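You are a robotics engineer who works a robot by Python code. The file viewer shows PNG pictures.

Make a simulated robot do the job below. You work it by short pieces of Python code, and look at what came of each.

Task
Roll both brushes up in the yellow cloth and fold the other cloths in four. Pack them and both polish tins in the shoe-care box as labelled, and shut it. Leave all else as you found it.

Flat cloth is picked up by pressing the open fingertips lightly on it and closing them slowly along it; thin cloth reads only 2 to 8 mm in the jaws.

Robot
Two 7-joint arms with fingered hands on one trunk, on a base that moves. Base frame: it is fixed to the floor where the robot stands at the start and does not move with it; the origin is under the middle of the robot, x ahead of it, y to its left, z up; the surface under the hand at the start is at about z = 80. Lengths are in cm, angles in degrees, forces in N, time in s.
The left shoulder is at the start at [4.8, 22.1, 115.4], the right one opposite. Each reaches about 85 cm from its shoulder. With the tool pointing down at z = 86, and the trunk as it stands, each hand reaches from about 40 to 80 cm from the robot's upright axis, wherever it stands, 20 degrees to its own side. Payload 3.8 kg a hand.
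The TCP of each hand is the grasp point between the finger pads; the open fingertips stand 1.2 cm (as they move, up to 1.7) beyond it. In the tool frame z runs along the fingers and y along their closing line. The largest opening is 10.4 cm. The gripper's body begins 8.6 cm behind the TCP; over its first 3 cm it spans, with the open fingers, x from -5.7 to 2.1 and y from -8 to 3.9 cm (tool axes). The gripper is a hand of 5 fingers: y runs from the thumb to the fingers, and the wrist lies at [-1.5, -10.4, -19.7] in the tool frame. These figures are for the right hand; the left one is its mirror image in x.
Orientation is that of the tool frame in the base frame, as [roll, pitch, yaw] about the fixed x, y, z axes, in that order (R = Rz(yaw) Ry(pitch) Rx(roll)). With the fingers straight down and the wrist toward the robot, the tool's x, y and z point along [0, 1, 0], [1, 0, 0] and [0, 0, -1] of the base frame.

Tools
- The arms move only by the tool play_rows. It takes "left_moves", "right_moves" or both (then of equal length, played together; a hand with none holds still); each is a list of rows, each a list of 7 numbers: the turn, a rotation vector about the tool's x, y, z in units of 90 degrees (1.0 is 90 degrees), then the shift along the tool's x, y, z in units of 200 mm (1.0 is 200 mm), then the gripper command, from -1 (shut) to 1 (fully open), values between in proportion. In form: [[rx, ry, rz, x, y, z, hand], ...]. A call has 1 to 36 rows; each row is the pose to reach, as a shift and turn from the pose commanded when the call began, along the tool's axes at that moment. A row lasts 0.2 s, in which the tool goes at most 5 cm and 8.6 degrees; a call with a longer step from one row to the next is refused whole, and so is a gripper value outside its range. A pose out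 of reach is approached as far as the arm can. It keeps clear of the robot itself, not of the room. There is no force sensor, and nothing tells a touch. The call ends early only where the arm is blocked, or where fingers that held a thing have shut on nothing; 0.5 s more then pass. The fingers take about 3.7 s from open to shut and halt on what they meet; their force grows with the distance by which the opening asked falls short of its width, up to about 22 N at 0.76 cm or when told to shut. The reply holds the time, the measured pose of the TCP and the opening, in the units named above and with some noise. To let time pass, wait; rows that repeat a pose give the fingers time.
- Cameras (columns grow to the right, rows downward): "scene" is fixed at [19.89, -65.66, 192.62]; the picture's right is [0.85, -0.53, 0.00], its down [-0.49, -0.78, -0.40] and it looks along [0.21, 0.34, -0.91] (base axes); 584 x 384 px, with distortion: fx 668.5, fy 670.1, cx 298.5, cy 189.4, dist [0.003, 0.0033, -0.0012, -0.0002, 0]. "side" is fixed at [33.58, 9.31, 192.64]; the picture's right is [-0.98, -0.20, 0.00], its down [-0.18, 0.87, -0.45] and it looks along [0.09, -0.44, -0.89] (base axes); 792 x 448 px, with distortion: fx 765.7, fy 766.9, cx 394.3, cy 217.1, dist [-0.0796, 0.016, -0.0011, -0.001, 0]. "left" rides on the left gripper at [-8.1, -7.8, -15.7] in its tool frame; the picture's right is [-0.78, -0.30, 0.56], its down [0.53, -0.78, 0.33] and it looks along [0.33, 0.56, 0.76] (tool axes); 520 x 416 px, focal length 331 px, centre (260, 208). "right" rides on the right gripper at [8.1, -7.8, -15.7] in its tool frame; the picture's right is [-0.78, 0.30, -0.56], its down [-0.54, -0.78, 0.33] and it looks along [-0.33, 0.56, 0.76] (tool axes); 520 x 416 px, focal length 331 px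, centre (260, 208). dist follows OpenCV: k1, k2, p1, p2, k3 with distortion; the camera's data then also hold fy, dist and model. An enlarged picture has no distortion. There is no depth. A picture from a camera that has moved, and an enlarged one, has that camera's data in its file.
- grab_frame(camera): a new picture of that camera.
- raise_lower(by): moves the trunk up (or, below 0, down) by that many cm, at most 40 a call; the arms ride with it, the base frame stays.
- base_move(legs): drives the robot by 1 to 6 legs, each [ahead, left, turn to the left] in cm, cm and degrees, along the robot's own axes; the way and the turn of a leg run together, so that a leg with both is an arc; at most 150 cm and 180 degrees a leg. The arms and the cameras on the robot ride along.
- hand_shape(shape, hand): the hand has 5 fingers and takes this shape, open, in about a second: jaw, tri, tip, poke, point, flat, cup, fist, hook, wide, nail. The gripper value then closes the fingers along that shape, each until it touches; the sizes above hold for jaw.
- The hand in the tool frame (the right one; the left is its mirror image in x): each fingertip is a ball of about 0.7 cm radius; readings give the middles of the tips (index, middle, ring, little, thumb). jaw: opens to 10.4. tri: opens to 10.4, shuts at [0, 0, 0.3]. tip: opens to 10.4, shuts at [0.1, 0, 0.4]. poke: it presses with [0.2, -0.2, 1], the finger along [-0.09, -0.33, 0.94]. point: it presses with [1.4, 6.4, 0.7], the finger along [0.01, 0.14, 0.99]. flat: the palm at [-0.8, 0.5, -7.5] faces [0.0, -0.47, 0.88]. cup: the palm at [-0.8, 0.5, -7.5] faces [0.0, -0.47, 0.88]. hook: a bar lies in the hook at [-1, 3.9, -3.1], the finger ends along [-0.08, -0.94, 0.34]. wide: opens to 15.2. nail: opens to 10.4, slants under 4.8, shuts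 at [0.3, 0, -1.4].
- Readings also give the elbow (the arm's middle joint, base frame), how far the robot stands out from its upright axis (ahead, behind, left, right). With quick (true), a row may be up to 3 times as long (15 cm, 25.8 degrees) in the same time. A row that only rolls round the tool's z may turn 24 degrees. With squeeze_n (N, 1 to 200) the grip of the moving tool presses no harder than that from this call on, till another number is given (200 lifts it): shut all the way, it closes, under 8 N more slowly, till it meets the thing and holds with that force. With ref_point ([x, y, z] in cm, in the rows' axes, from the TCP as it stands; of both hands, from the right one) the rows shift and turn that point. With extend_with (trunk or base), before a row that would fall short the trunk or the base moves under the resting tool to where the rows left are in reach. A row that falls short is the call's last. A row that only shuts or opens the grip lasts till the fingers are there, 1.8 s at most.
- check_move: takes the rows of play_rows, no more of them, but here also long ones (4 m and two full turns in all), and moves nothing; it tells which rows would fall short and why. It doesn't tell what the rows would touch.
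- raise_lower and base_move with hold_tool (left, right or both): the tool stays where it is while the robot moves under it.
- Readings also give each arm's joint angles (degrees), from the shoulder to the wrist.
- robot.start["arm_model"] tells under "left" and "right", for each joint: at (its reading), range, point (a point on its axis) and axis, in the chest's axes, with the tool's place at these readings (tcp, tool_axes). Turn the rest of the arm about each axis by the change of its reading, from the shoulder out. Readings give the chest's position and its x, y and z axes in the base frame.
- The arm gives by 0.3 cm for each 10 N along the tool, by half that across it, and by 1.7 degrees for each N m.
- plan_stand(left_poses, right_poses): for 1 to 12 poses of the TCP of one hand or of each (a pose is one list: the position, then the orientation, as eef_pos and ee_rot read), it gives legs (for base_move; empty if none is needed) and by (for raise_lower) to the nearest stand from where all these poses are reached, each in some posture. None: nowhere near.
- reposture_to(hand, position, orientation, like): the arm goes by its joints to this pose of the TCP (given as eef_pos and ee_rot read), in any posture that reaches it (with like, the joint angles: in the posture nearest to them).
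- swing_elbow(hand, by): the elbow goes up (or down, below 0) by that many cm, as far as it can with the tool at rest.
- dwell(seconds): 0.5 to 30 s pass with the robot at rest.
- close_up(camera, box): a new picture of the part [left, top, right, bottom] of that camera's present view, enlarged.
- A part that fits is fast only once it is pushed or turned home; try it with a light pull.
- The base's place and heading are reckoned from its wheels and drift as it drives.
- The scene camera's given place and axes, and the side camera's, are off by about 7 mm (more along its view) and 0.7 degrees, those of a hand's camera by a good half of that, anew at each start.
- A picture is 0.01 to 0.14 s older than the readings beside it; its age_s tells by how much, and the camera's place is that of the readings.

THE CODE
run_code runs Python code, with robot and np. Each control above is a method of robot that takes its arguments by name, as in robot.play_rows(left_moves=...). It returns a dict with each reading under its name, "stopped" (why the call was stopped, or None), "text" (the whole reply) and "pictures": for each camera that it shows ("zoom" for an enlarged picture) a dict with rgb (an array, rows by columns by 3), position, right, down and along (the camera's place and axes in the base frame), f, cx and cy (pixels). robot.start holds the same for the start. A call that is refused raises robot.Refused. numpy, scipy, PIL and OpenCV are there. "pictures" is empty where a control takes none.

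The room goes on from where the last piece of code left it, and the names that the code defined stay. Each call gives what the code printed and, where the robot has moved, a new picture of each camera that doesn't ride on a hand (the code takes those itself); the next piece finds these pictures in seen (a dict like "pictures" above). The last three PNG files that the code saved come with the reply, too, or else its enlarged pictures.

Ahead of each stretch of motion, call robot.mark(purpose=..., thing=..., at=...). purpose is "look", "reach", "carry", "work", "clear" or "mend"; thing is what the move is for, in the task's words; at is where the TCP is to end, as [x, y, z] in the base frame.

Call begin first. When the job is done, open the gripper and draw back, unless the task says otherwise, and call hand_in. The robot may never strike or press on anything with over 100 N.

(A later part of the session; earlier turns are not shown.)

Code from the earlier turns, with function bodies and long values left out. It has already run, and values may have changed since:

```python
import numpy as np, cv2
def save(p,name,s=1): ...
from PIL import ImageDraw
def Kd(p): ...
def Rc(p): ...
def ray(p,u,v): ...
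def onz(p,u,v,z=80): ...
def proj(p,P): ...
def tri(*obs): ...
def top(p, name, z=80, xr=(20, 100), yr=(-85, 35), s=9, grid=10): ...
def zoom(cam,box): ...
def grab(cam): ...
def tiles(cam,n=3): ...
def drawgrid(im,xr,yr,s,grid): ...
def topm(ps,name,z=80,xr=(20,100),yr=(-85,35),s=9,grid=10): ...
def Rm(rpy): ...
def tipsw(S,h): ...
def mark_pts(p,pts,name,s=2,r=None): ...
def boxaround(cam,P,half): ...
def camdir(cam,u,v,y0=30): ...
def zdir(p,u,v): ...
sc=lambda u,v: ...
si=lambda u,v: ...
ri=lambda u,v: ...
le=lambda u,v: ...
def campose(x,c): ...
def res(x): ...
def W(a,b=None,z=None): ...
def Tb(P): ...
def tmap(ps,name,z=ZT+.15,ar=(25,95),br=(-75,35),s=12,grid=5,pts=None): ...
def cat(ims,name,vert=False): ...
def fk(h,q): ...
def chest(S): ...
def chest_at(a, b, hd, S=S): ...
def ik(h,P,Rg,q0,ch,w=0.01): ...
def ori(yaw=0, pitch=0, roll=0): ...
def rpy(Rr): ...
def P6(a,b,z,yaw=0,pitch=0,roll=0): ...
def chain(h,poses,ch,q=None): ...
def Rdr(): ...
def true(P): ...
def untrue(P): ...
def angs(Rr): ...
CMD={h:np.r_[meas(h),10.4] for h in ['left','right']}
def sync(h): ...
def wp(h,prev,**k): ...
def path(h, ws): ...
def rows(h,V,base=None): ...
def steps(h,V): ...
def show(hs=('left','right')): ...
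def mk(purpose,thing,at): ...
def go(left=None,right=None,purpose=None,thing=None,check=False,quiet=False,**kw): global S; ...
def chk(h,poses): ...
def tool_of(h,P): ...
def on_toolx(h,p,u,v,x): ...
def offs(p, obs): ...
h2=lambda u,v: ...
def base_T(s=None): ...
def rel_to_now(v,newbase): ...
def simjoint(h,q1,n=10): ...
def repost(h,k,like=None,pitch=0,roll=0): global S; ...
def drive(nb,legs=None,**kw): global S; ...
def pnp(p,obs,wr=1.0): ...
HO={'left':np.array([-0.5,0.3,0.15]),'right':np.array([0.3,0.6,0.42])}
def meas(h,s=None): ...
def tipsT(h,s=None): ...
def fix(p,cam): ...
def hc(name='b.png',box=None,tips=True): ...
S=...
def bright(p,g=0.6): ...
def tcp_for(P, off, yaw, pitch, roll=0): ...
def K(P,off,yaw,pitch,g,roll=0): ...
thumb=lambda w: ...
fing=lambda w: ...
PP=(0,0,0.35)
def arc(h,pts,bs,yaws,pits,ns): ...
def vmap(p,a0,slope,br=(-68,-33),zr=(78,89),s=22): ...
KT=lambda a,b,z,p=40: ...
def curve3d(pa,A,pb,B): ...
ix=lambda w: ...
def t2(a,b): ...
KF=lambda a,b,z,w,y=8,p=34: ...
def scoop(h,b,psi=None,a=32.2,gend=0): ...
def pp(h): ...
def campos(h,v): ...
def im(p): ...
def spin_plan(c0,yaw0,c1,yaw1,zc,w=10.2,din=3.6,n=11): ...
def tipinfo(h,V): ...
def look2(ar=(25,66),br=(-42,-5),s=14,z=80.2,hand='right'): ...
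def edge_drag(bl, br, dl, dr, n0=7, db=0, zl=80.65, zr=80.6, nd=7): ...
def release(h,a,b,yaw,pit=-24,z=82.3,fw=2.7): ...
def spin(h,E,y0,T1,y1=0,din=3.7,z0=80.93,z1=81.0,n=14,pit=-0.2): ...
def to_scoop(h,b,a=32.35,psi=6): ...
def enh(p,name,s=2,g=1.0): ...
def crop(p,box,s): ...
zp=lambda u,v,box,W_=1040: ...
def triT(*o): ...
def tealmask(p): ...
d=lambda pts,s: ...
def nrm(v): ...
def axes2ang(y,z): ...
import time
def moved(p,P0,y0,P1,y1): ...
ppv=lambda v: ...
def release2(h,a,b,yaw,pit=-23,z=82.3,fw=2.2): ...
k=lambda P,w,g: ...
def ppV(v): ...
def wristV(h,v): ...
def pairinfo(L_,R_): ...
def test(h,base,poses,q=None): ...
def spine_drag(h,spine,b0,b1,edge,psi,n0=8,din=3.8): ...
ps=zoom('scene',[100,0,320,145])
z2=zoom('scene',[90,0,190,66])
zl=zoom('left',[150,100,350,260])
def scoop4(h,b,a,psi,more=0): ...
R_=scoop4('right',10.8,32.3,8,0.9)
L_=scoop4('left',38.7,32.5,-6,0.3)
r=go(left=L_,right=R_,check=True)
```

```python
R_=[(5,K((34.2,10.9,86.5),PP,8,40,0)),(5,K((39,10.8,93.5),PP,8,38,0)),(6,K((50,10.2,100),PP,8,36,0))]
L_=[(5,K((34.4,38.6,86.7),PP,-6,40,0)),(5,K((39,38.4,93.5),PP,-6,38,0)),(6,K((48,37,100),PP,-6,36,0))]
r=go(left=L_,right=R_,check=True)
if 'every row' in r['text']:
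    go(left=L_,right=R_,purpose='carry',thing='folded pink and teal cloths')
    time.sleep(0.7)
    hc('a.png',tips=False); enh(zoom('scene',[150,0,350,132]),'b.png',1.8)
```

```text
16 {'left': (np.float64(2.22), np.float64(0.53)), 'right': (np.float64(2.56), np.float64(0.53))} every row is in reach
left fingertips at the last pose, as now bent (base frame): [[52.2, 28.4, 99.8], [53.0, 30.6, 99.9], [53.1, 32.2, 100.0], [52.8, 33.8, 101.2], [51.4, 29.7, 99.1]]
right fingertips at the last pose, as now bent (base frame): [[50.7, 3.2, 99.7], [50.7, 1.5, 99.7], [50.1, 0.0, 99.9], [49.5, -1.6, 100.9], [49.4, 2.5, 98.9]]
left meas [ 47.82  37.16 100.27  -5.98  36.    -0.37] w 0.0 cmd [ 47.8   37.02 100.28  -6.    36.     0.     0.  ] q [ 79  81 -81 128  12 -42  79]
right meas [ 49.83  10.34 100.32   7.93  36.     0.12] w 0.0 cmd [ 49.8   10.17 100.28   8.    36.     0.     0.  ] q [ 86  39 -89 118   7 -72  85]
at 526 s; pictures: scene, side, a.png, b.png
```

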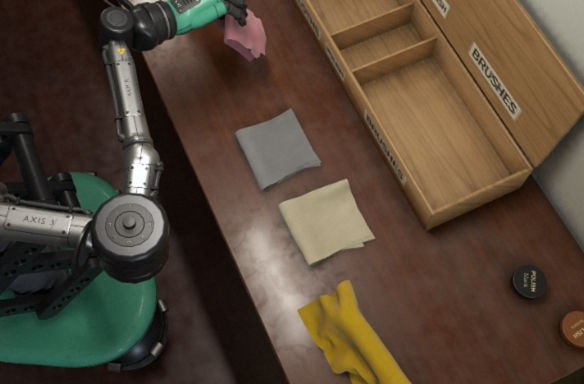

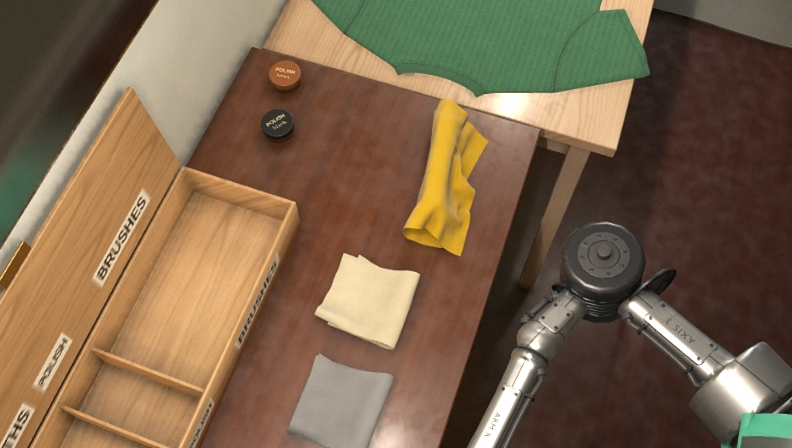

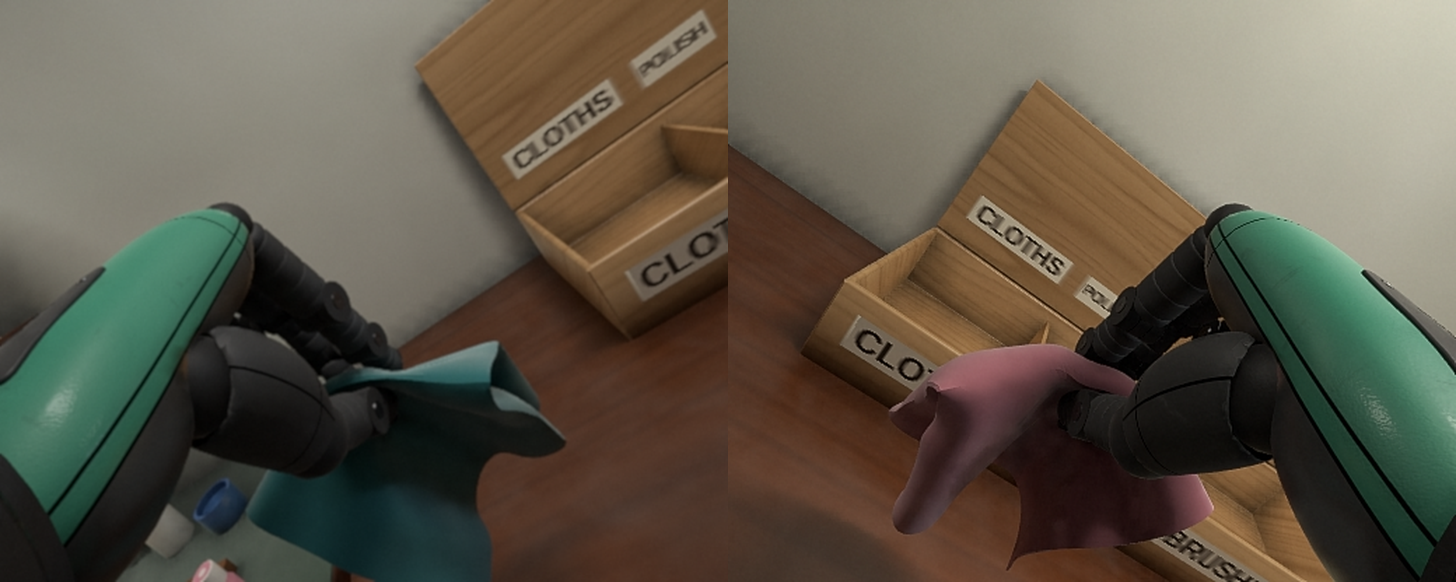

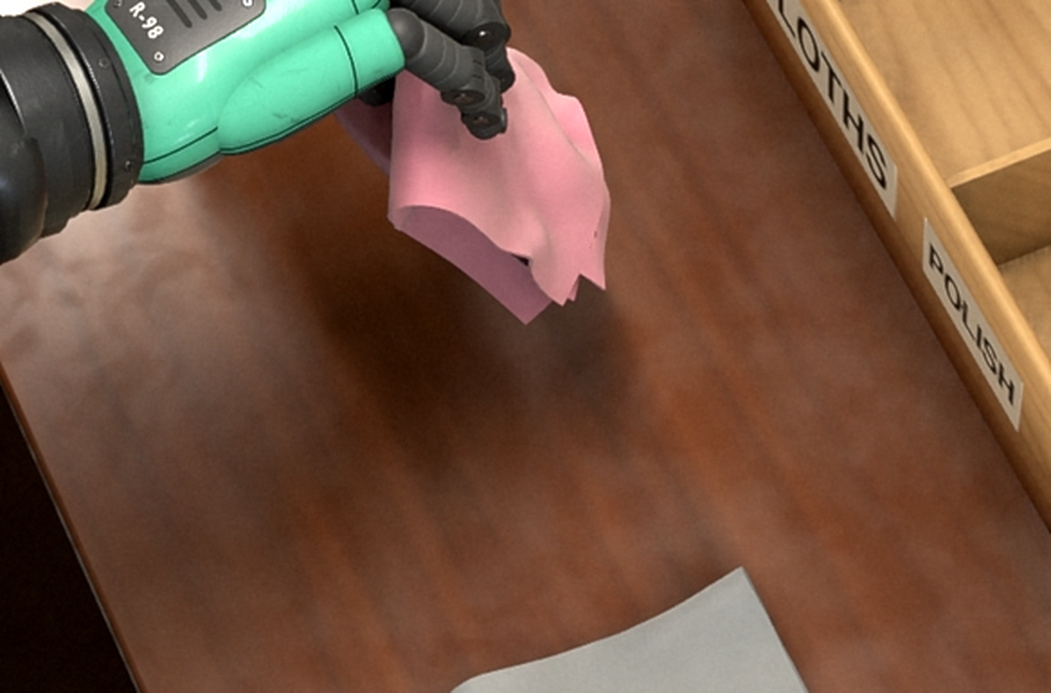

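```python
def pose6(v): return [float(x) for x in untrue(W(*v[:3]))]+[float(x) for x in rpy(Rdr().T@ori(*v[3:6]))]
for base in [(8,15.2,0),(8,26,0)]:
    test('right',base,[(60,15.5,95,-3,10,0),(70,15.5,89.5,-5,0,0),(75.5,15.5,83.3,-5,-8,0),(78,15.5,82.5,-5,-10,0),(78,15.5,82.5,-5,-15,0),(78,15.5,82.5,-5,-20,0)])
for p in (-12,-22):
    P=[(60,15.5,95,-3,10,0),(78,15.5,82.5,-5,p,0)]; Q=[(60,15.2,95,3,10,0),(78,15.2,83.5,5,p,0)]
    print(robot.plan_stand(right_poses=[pose6(v) for v in P],left_poses=[pose6(v) for v in Q])['text'])
    print(robot.plan_stand(right_poses=[pose6(v) for v in P])['text'])
```

```text
base (8, 15.2, 0)
r (60, 15.5, 95, -3, 10, 0) [ 85.  26. -83. 111.  33. -91.  84.] 0.01 [ 40. -17. 110.]
r (70, 15.5, 89.5, -5, 0, 0) [ 83.  16. -81.  78.  41. -77.  69.] 0.02 [ 41. -12. 109.]
r (75.5, 15.5, 83.3, -5, -8, 0) [ 82.  -0. -78.  41.  48. -66.  51.] 0.05 [ 41.  -4. 108.]
r (78, 15.5, 82.5, -5, -10, 0) [ 84. -14. -74.  13.  53. -57.  37.] 0.76 [ 40.   3. 110.]
r (78, 15.5, 82.5, -5, -15, 0) [ 85. -14. -73.  11.  55. -60.  34.] 1.92 [ 40.   3. 110.]
r (78, 15.5, 82.5, -5, -20, 0) [ 85. -13. -71.  11.  57. -62.  32.] 3.13 [ 40.   2. 110.]
base (8, 26, 0)
r (60, 15.5, 95, -3, 10, 0) [ 87.  48. -84. 122.  37. -82.  79.] 0.01 [ 34. -16. 112.]
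r (70, 15.5, 89.5, -5, 0, 0) [ 85.  34. -83.  89.  46. -72.  65.] 0.02 [ 38. -10. 110.]
r (75.5, 15.5, 83.3, -5, -8, 0) [ 82.  19. -82.  58.  54. -64.  49.] 0.03 [ 40.  -3. 108.]
r (78, 15.5, 82.5, -5, -10, 0) [ 83.  10. -80.  39.  58. -61.  39.] 0.03 [ 41.   1. 108.]
r (78, 15.5, 82.5, -5, -15, 0) [ 84.   1. -77.  22.  63. -63.  28.] 0.07 [ 41.   6. 109.]
r (78, 15.5, 82.5, -5, -20, 0) [ 86.  -4. -75.  11.  65. -64.  22.] 1.16 [ 41.   8. 110.]
legs: [[30.0, -7.5, 0.0], [0.0, 0.0, 15.0]]
by: -10.0
legs: [[22.5, 15.0, 0.0]]
by: -10.0
legs: [[30.0, -7.5, 0.0], [0.0, 0.0, 15.0]]
by: -10.0
legs: [[30.0, 7.5, 0.0]]
by: -10.0
at 527 s; pictures: scene, side
```

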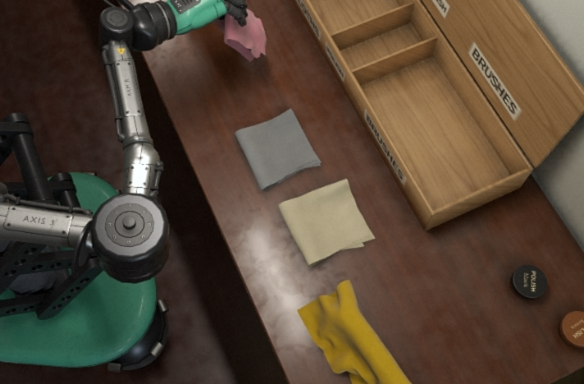

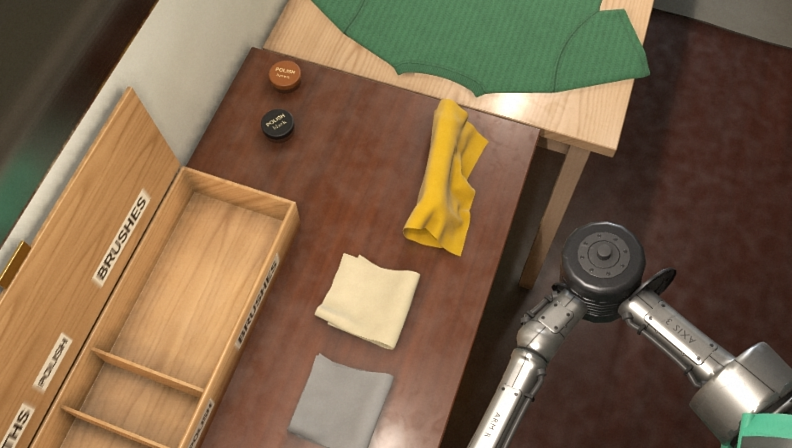

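```python
z2=zoom('scene',[0,60,220,380]); I=enh(z2,None,2,0.55); D=ImageDraw.Draw(I)
a0,b0,h0=base_T(); print(a0,b0,h0,S['stands out'])
for z,col in ((80,(255,0,0)),(30,(0,255,255))):
    for da in (0,10,20):
        uv=proj(z2,W(np.array([[a0+da,b0+db,z] for db in np.arange(-20,21,5)])))*2
        D.line([tuple(x) for x in uv],fill=col); D.text(tuple(uv[4]),'%d'%da,fill=col)
I.save('a.png')
z3=zoom('side',[492,200,792,448]); enh(z3,'b.png',1.4,0.6)
print([k for k in robot.start.keys()]); print(robot.start['text'][:1800])
```

```text
-7.975304343357331 11.269291043842362 -0.20000000000000018 [60.0, 38.0, 57.0, 44.0]
['stopped', 'text', 'clock', 'left_eef_pos', 'left_ee_rot', 'left_gripper_width', 'left_shape', 'left_fingertips', 'left_joint angles', 'left_elbow', 'right_eef_pos', 'right_ee_rot', 'right_gripper_width', 'right_shape', 'right_fingertips', 'right_joint angles', 'right_elbow', 'trunk travel left (down, up)', 'robot x, y, heading', 'stands out', 'chest position', 'chest axes', 'pictures', 'arm_model']
clock: 0.0
left_eef_pos: [49.34, -7.25, 103.77]
left_ee_rot: [179.8, -0.1, 89.9]
left_gripper_width: 10.38
left_shape: jaw
left_fingertips: [[-0.68, 5.85, 0.35], [1.15, 5.84, 0.33], [2.8, 5.99, 0.01], [4.36, 5.73, -1.84], [-0.02, -5.93, 0.09]]
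left_joint angles: [99.4, 13.6, -78.6, 99.5, 56.2, -96.9, 80.2]
left_elbow: [33.89, 26.18, 116.88]
right_eef_pos: [37.38, -49.25, 95.46]
right_ee_rot: [-179.6, 0.1, 89.8]
right_gripper_width: 10.38
right_shape: jaw
right_fingertips: [[0.57, 5.8, 0.32], [-1.07, 5.86, 0.5], [-2.84, 5.9, 0.05], [-4.24, 5.68, -1.9], [-0.1, -5.96, 0.17]]
right_joint angles: [22.5, 136.9, -49.2, 120.1, -31.6, 15.0, 149.5]
right_elbow: [1.61, -43.7, 135.01]
trunk travel left (down, up): [-23.2, 22.5]
robot x, y, heading: [-0.12, 0.29, 0.2]
stands out: [57.0, 32.0, 32.0, 56.0]
chest position: [0.9, -0.02, 115.89]
chest axes: [[0.9911, 0.0001, -0.1334], [0.0, 1.0, 0.0001], [0.1334, -0.0001, 0.9911]]
at 527 s; pictures: a.png, b.png
```

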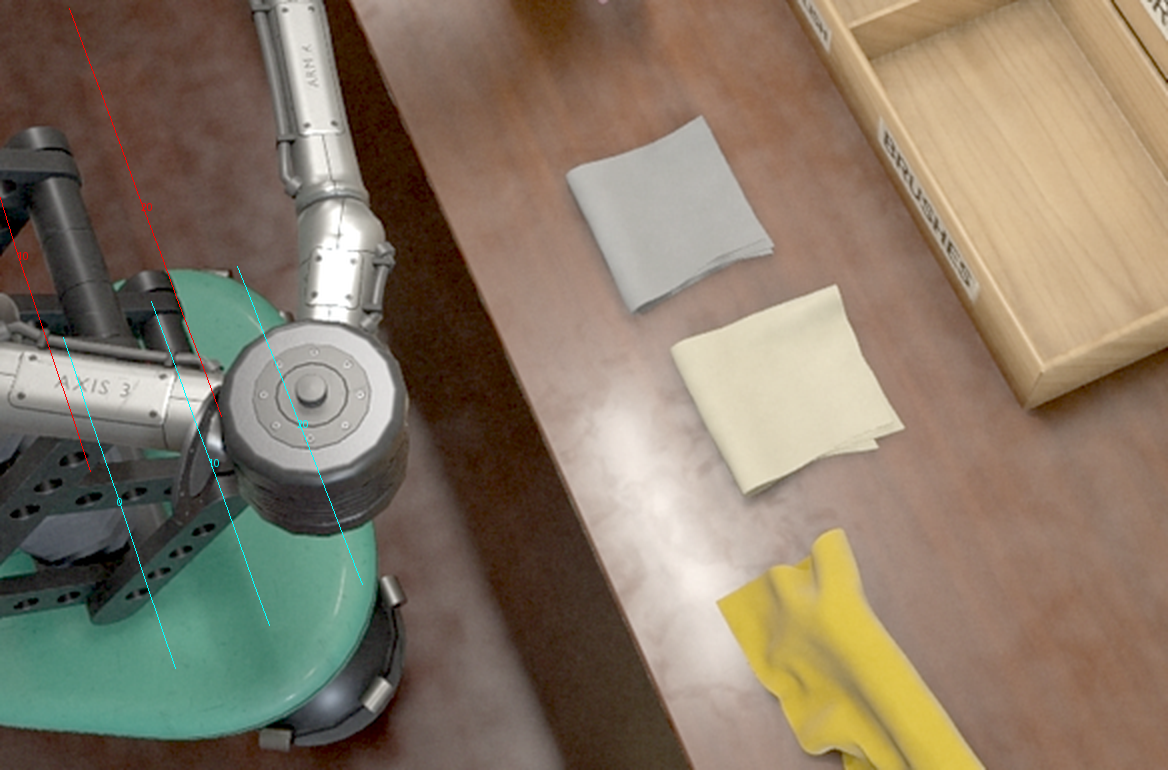

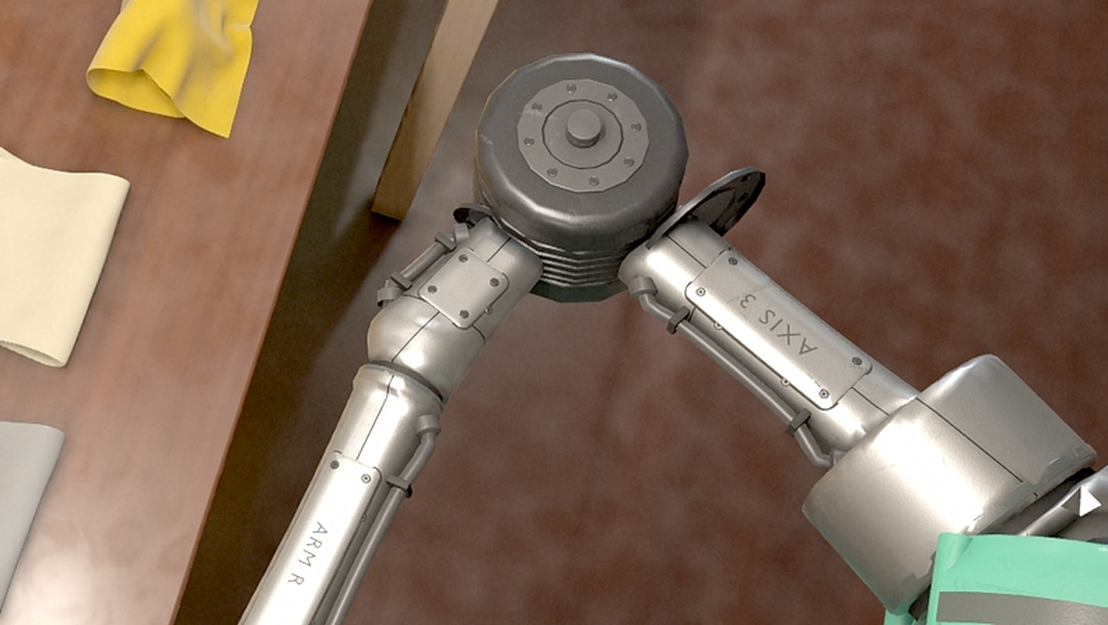

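```python
for name,uv in [('lowL',(153,285)),('lowR',(228,500)),('upL',(43,140)),('baseFront',(372,540)),('wheel',(405,640))]:
    o,r=ray(z2,*d([uv],2)[0])
    print(name,[(z,(Tb(o+r*(z-o[2])/r[2])[:2]-[a0,b0]).round(1).tolist()) for z in (10,25,35,45,55,65,75,85)])
```

```text
lowL [(10, [7.6, 33.7]), (25, [9.9, 24.9]), (35, [11.5, 19.0]), (45, [13.1, 13.1]), (55, [14.7, 7.3]), (65, [16.3, 1.4]), (75, [17.8, -4.5]), (85, [19.4, -10.3])]
lowR [(10, [7.2, 3.0]), (25, [9.6, -3.3]), (35, [11.2, -7.5]), (45, [12.8, -11.7]), (55, [14.4, -15.9]), (65, [16.0, -20.0]), (75, [17.6, -24.2]), (85, [19.2, -28.4])]
upL [(10, [0.9, 59.9]), (25, [3.8, 49.0]), (35, [5.8, 41.7]), (45, [7.7, 34.3]), (55, [9.7, 27.0]), (65, [11.6, 19.7]), (75, [13.5, 12.4]), (85, [15.5, 5.1])]
baseFront [(10, [20.8, -8.9]), (25, [22.1, -14.2]), (35, [22.9, -17.7]), (45, [23.8, -21.3]), (55, [24.6, -24.8]), (65, [25.5, -28.3]), (75, [26.3, -31.9]), (85, [27.2, -35.4])]
wheel [(10, [20.1, -21.5]), (25, [21.4, -25.8]), (35, [22.3, -28.6]), (45, [23.2, -31.4]), (55, [24.1, -34.3]), (65, [25.0, -37.1]), (75, [25.9, -40.0]), (85, [26.8, -42.8])]
at 527 s; pictures: none, as the robot has not moved
```

```python
test('right',(13,15.3,0),[(58,15.5,96,0,12,0),(66,15.5,92,-3,3,0),(70,15.5,89.5,-5,0,0),(75.5,15.5,83.3,-5,-12,0),(78,15.5,82.5,-5,-18,0),(78,15.5,82.5,-5,-23,0)])
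test('left',(13,15.3,0),[(69,41,100,-6,36,0),(58,15.3,96,0,12,0),(66,15.3,92,3,3,0),(75.5,15.3,84.3,5,-12,0),(78,15.3,83.5,5,-20,0)])
R_=[(8,K((59,15.3,96.5),PP,3,14,0))]
r=go(right=R_,check=True)
if 'every row' in r['text']:
    go(right=R_,purpose='carry',thing='folded pink cloth')
    hc('a.png',tips=False)
    pr0=grab('right'); tmap([pr0],'b.png',87.8,(58,92),(-5,30),18)
```

```text
base (13, 15.3, 0)
r (58, 15.5, 96, 0, 12, 0) [ 85.  29. -84. 126.  32. -99.  89.] 0.01 [ 44. -19. 110.]
r (66, 15.5, 92, -3, 3, 0) [ 83.  25. -82. 104.  38. -88.  80.] 0.01 [ 45. -17. 109.]
r (70, 15.5, 89.5, -5, 0, 0) [ 82.  21. -82.  92.  40. -83.  76.] 0.01 [ 45. -15. 108.]
r (75.5, 15.5, 83.3, -5, -12, 0) [ 80.   9. -79.  59.  50. -74.  58.] 0.03 [ 46.  -9. 107.]
r (78, 15.5, 82.5, -5, -18, 0) [ 82.  -3. -75.  33.  56. -71.  43.] 0.05 [ 46.  -2. 108.]
r (78, 15.5, 82.5, -5, -23, 0) [ 85. -13. -72.  13.  59. -70.  33.] 0.42 [ 45.   2. 110.]
base (13, 15.3, 0)
l (69, 41, 100, -6, 36, 0) [ 79.  83. -81. 128.  11. -40.  79.] 0.0 [ 24.  66. 114.]
l (58, 15.3, 96, 0, 12, 0) [ 86.  31. -84. 127.  32. -98.  89.] 0.04 [ 44.  50. 110.]
l (66, 15.3, 92, 3, 3, 0) [ 84.  26. -83. 105.  39. -87.  80.] 0.01 [ 45.  48. 109.]
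l (75.5, 15.3, 84.3, 5, -12, 0) [ 81.  10. -79.  61.  51. -75.  58.] 0.04 [ 46.  40. 107.]
l (78, 15.3, 83.5, 5, -20, 0) [ 83.  -4. -75.  31.  58. -73.  41.] 0.07 [ 46.  32. 109.]
8 {'right': (np.float64(1.7), np.float64(3.48))} every row is in reach
right fingertips at the last pose, as now bent (base frame): [[60.2, 7.1, 96.2], [60.1, 5.4, 96.1], [59.5, 3.9, 96.5], [59.2, 2.4, 97.7], [58.8, 6.6, 95.8]]
right meas [58.88 15.48 96.9   3.1  14.    0.  ] w 0.0 cmd [58.92 15.3  96.84  3.   14.    0.    0.  ] q [ 91  15 -85  77  37 -68  68]
at 529 s; pictures: scene, side, a.png, b.png
```

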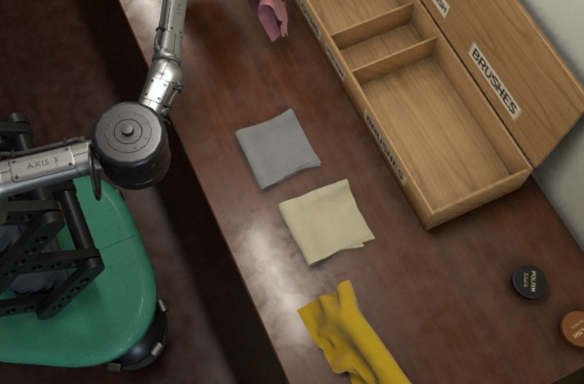

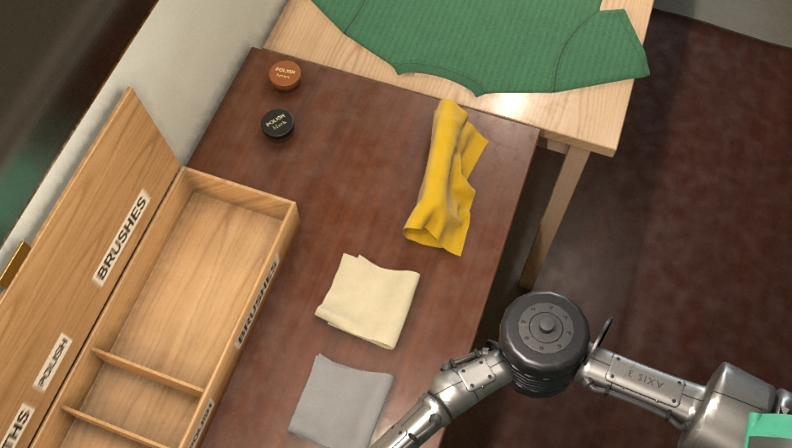

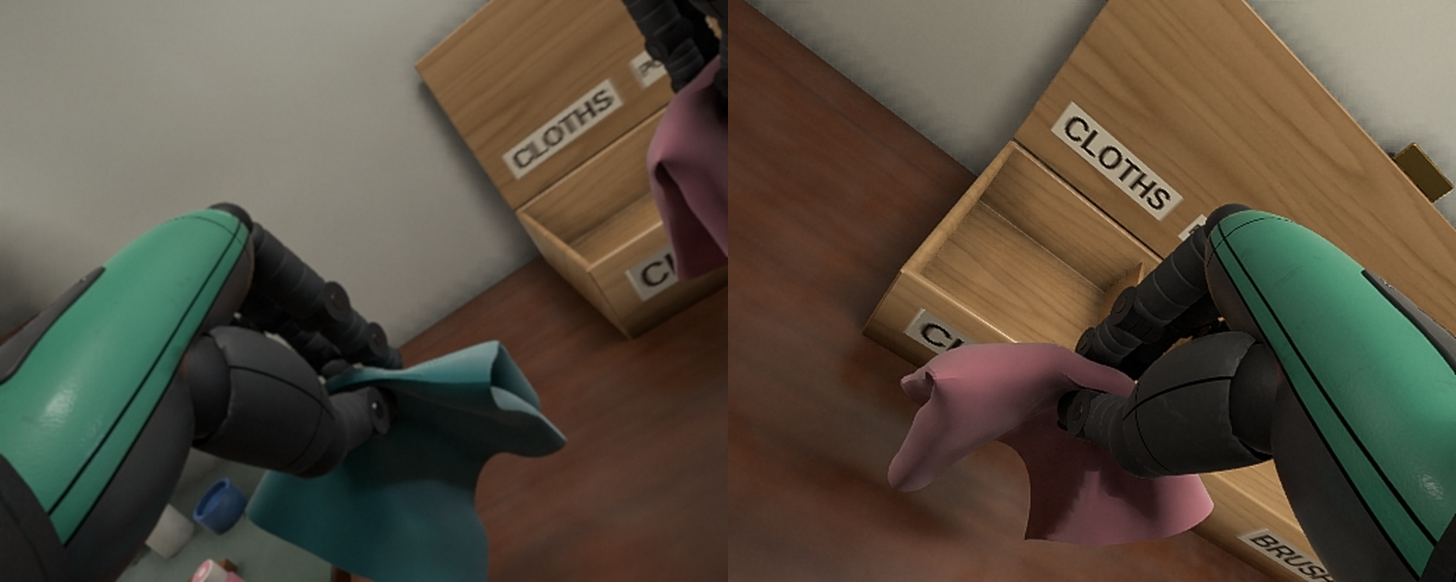

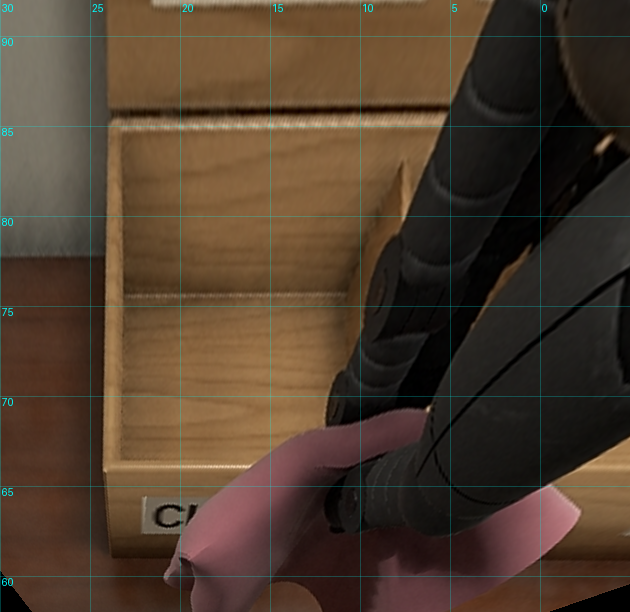

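```python
robot.mark(purpose='carry',thing='folded pink and teal cloths',at=[float(x) for x in W(59,15.3,96.5)])
drive((13,15.3,0),hold_tool='right')
print(S['text'][:300])
pr1=grab('right'); cat([tmap([p],None,87.8,(58,92),(-5,30),18) for p in (pr0,pr1)],'b.png'); hc('a.png',tips=False)
```

```text
legs [[20.968248130961918, 4.067313675649546, 0.20000000000000018]]
None [15.45, 13.17, -7.5] [13.68 15.   -0.3 ] [16.16, 13.0, 115.86] 533.9
left meas [ 69.27  41.14 100.27  -5.78  36.1   -0.37] w 0.0 cmd [ 69.27  41.14 100.27  -5.78  36.1   -0.37   0.  ] q [ 79  81 -81 128  12 -42  79]
right meas [59.43 15.18 96.78  3.1  14.    0.  ] w 0.0 cmd [59.43 15.18 96.78  3.1  14.    0.    0.  ] q [ 88  35 -87 129  32 -93  88]
clock: 533.9
left_eef_pos: [74.15, 30.69, 100.12]
left_ee_rot: [143.9, 0.3, 76.8]
left_gripper_width: 0.0
left_shape: jaw
left_fingertips: [[-0.89, 0.06, 0.42], [1.14, 0.16, 0.41], [2.77, -0.04, 0.04], [4.3, 0.14, -1.2], [0.02, -1.39, 0.26]]
left_joint angles: [79.1, 81.1, -80.8, 128.1, 11.5, -41.9,
at 535 s; pictures: scene, side, b.png, a.png
```

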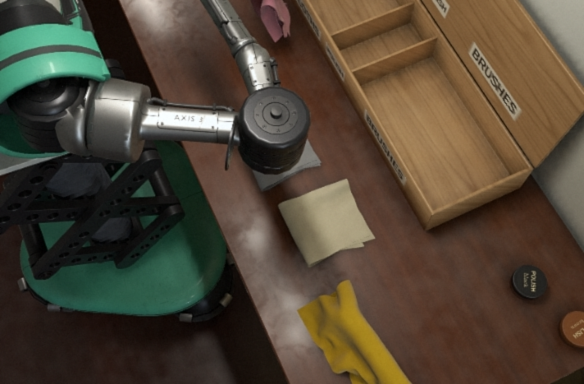

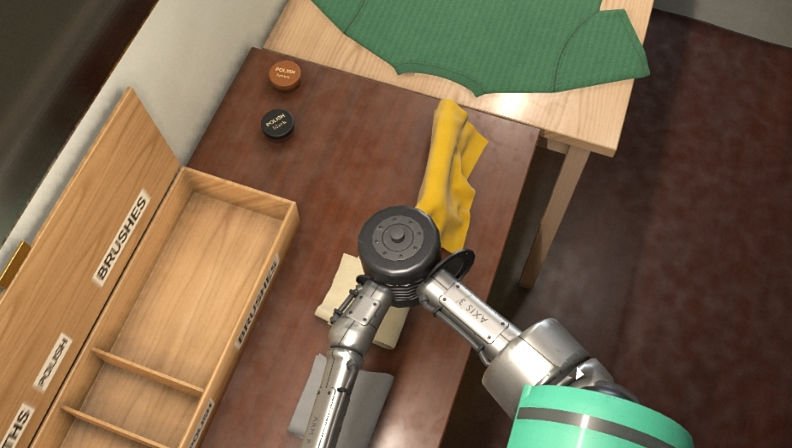

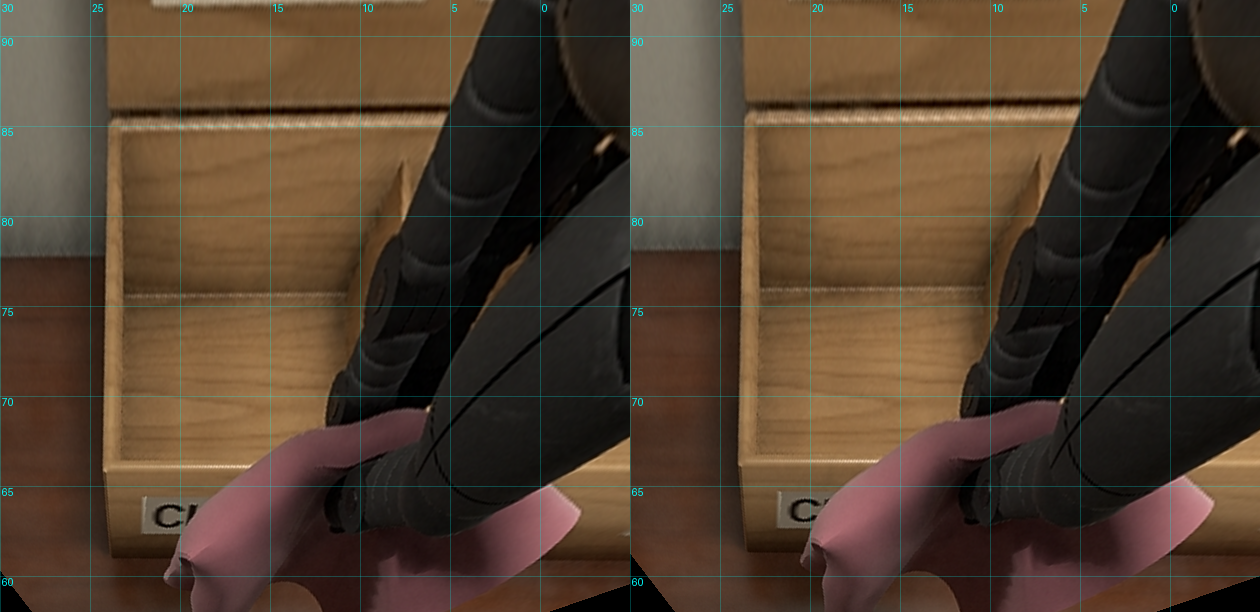

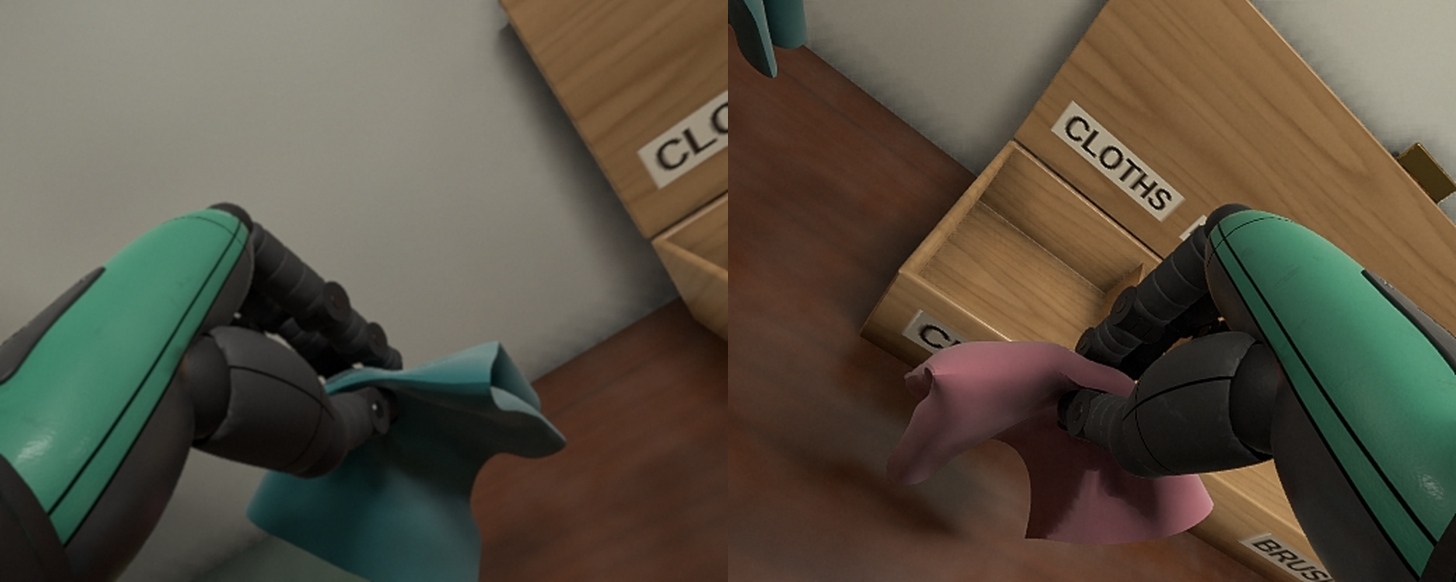

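```python
for h in HO: HO[h]=np.array(HO[h])+[-0.35,0.35,0]
for h in CMD: sync(h)
R_=[(4,K((63.2,15.6,93.0),PP,0,8,0)),(4,K((67.5,15.6,90.3),PP,-3,1,0)),(5,K((72,15.6,88.0),PP,-5,-7,0))]
r=go(right=R_,check=True)
if 'every row' in r['text']:
    go(right=R_,purpose='carry',thing='folded pink cloth into CLOTHS')
    pr=grab('right'); enh(pr,'a.png',1.8); tmap([pr],'b.png',87.8,(56,88),(0,30),18); enh(zoom('scene',[260,0,420,105]),'c.png',1.6)
```

```text
13 {'right': (np.float64(1.61), np.float64(2.04))} every row is in reach
right fingertips at the last pose, as now bent (base frame): [[73.5, 5.1, 87.6], [73.1, 3.5, 87.5], [72.5, 2.1, 88.0], [72.4, 0.5, 89.2], [71.9, 4.9, 87.7]]
right meas [71.99 15.58 88.36 -4.99 -6.6   0.1 ] w 0.0 cmd [72.04 15.6  88.35 -5.   -7.    0.    0.  ] q [ 84  20 -83  84  49 -79  70]
at 540 s; pictures: scene, side, a.png, b.png, c.png
```

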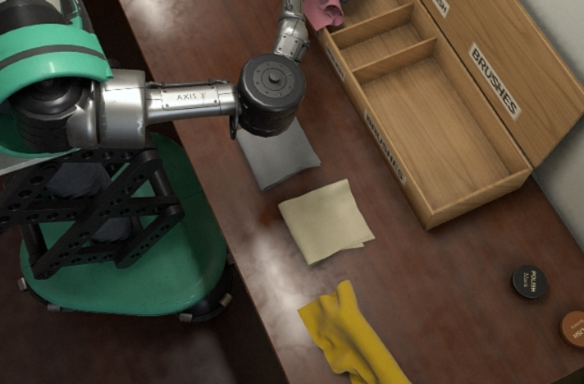

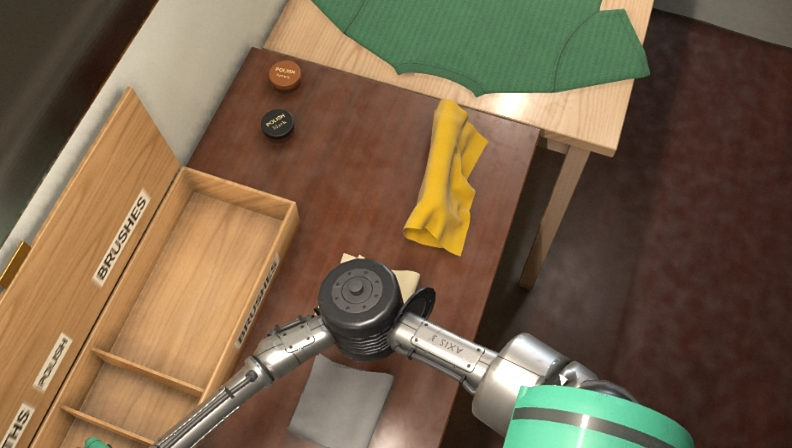

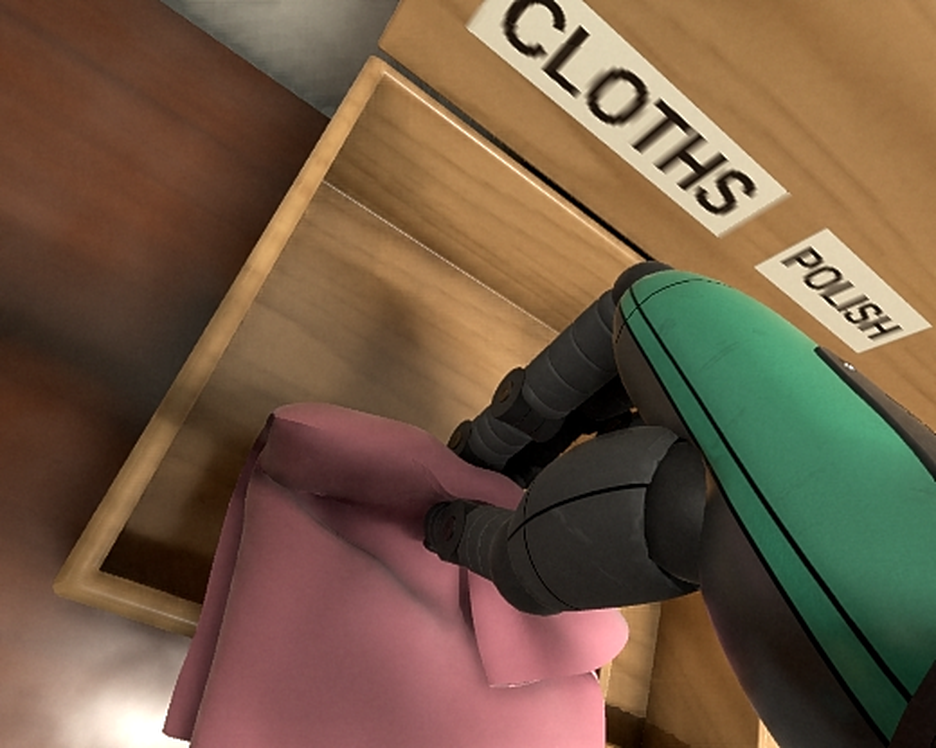

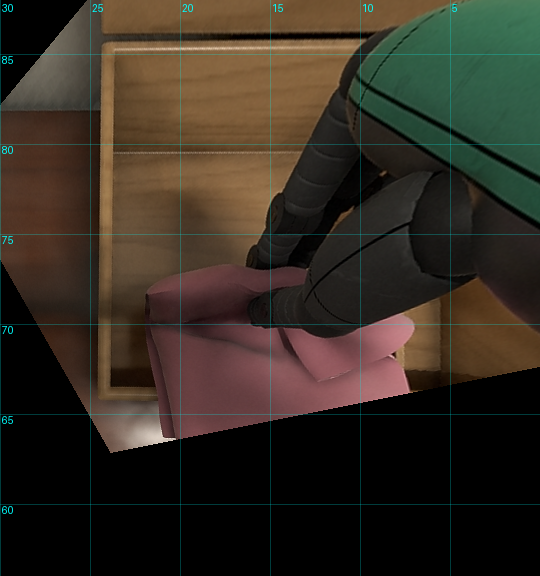

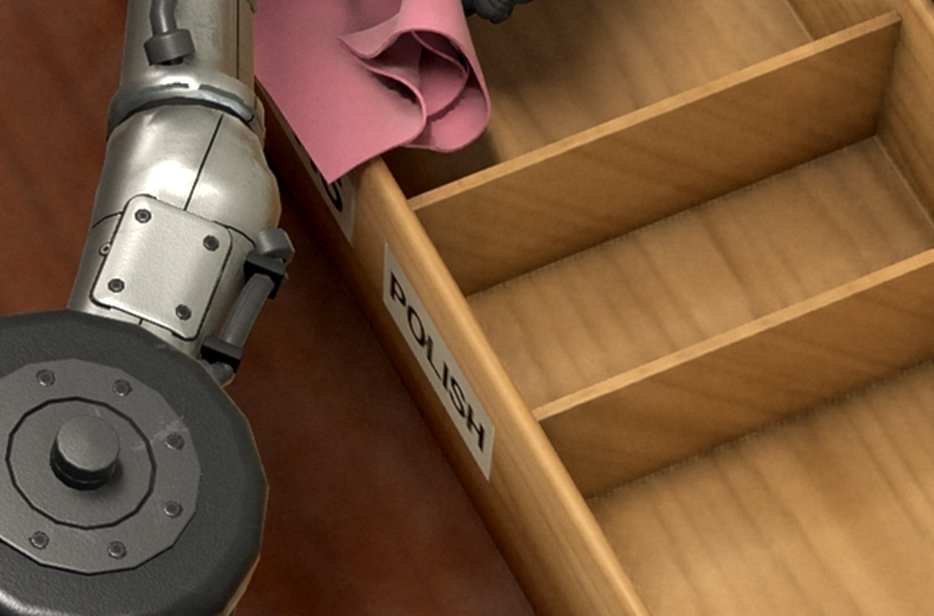

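```python
R_=[(5,K((74.8,16.2,85.4),PP,2,-13,0)),(6,K((77.3,16.3,82.7),PP,10,-17,0))]
r=go(right=R_,check=True)
if 'every row' in r['text']:
    go(right=R_,purpose='carry',thing='folded pink cloth into CLOTHS')
    pr=grab('right'); enh(pr,'a.png',1.8); tmap([pr],'b.png',81.5,(62,88),(0,30),18); enh(zoom('scene',[300,0,460,105]),'c.png',1.6)
```

```text
11 {'right': (np.float64(0.93), np.float64(2.19))} every row is in reach
right fingertips at the last pose, as now bent (base frame): [[78.7, 5.3, 82.1], [78.8, 3.6, 82.1], [78.6, 2.1, 82.7], [79.1, 0.6, 83.8], [77.3, 4.7, 82.6]]
right meas [ 77.29  16.37  83.11   9.97 -16.8   -0.1 ] w 0.0 cmd [ 77.4   16.32  83.03  10.   -17.     0.     0.  ] q [ 83   5 -81  46  63 -68  34]
at 542 s; pictures: scene, side, a.png, b.png, c.png
```

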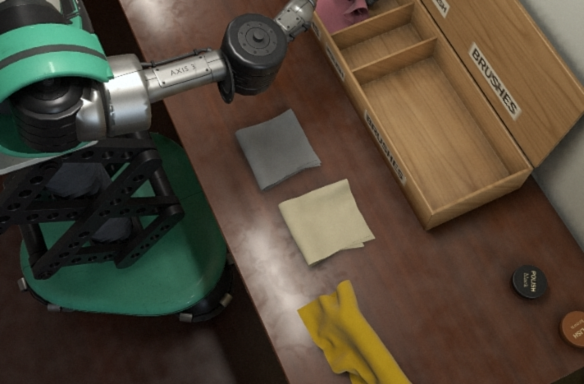

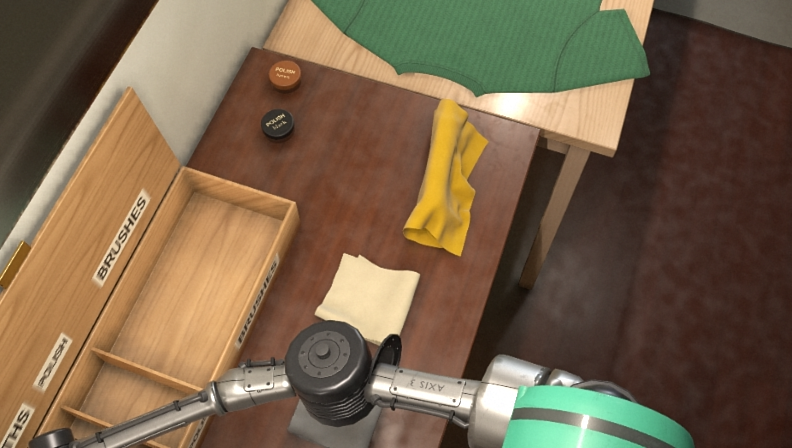

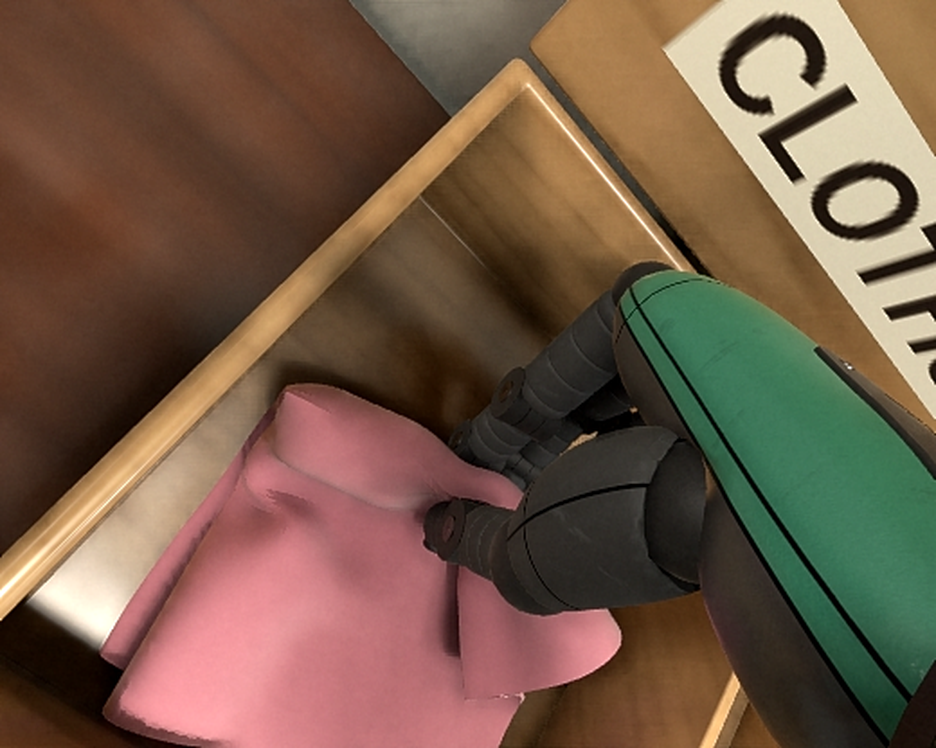

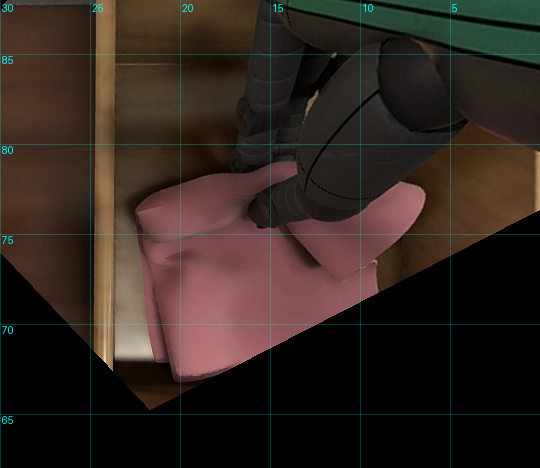

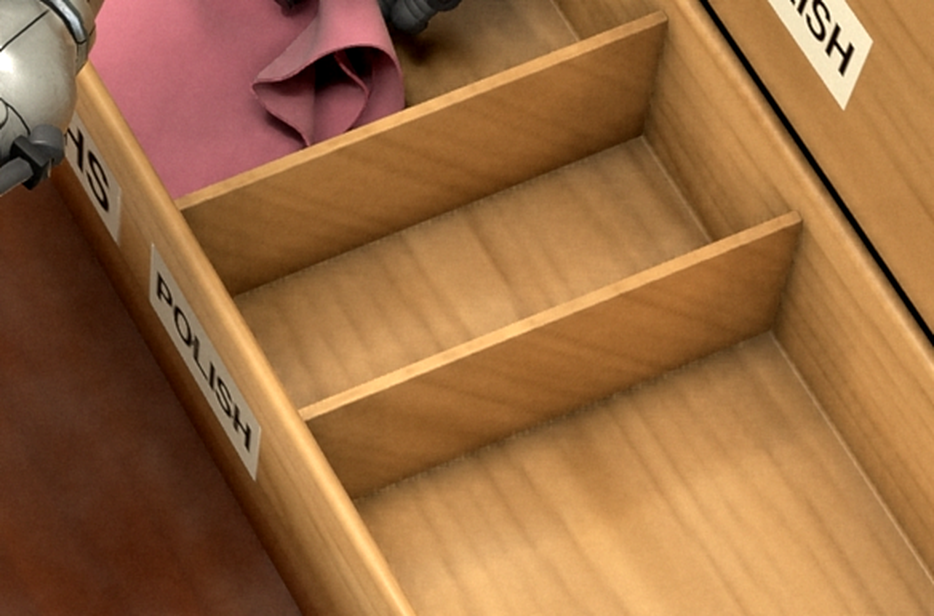

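```python
R_=[(6,K((77.2,16.6,82.6),PP,36,-12,0))]
r=go(right=R_,check=True)
if 'every row' in r['text']:
    go(right=R_,purpose='work',thing='lay the pink cloth flat in CLOTHS')
    pr=grab('right'); enh(pr,'a.png',1.8); enh(zoom('scene',[300,0,460,105]),'c.png',1.6)
```

```text
6 {'right': (np.float64(0.07), np.float64(5.39))} every row is in reach
right fingertips at the last pose, as now bent (base frame): [[78.4, 5.7, 82.0], [79.2, 4.2, 82.0], [79.7, 2.7, 82.6], [80.7, 1.6, 83.8], [77.4, 4.5, 82.4]]
right meas [ 77.23  16.66  82.98  35.7  -12.1   -0.  ] w 0.0 cmd [ 77.26  16.64  82.94  36.   -12.     0.     0.  ] q [ 80   9 -78  50  68 -61   5]
at 544 s; pictures: scene, side, a.png, c.png
```

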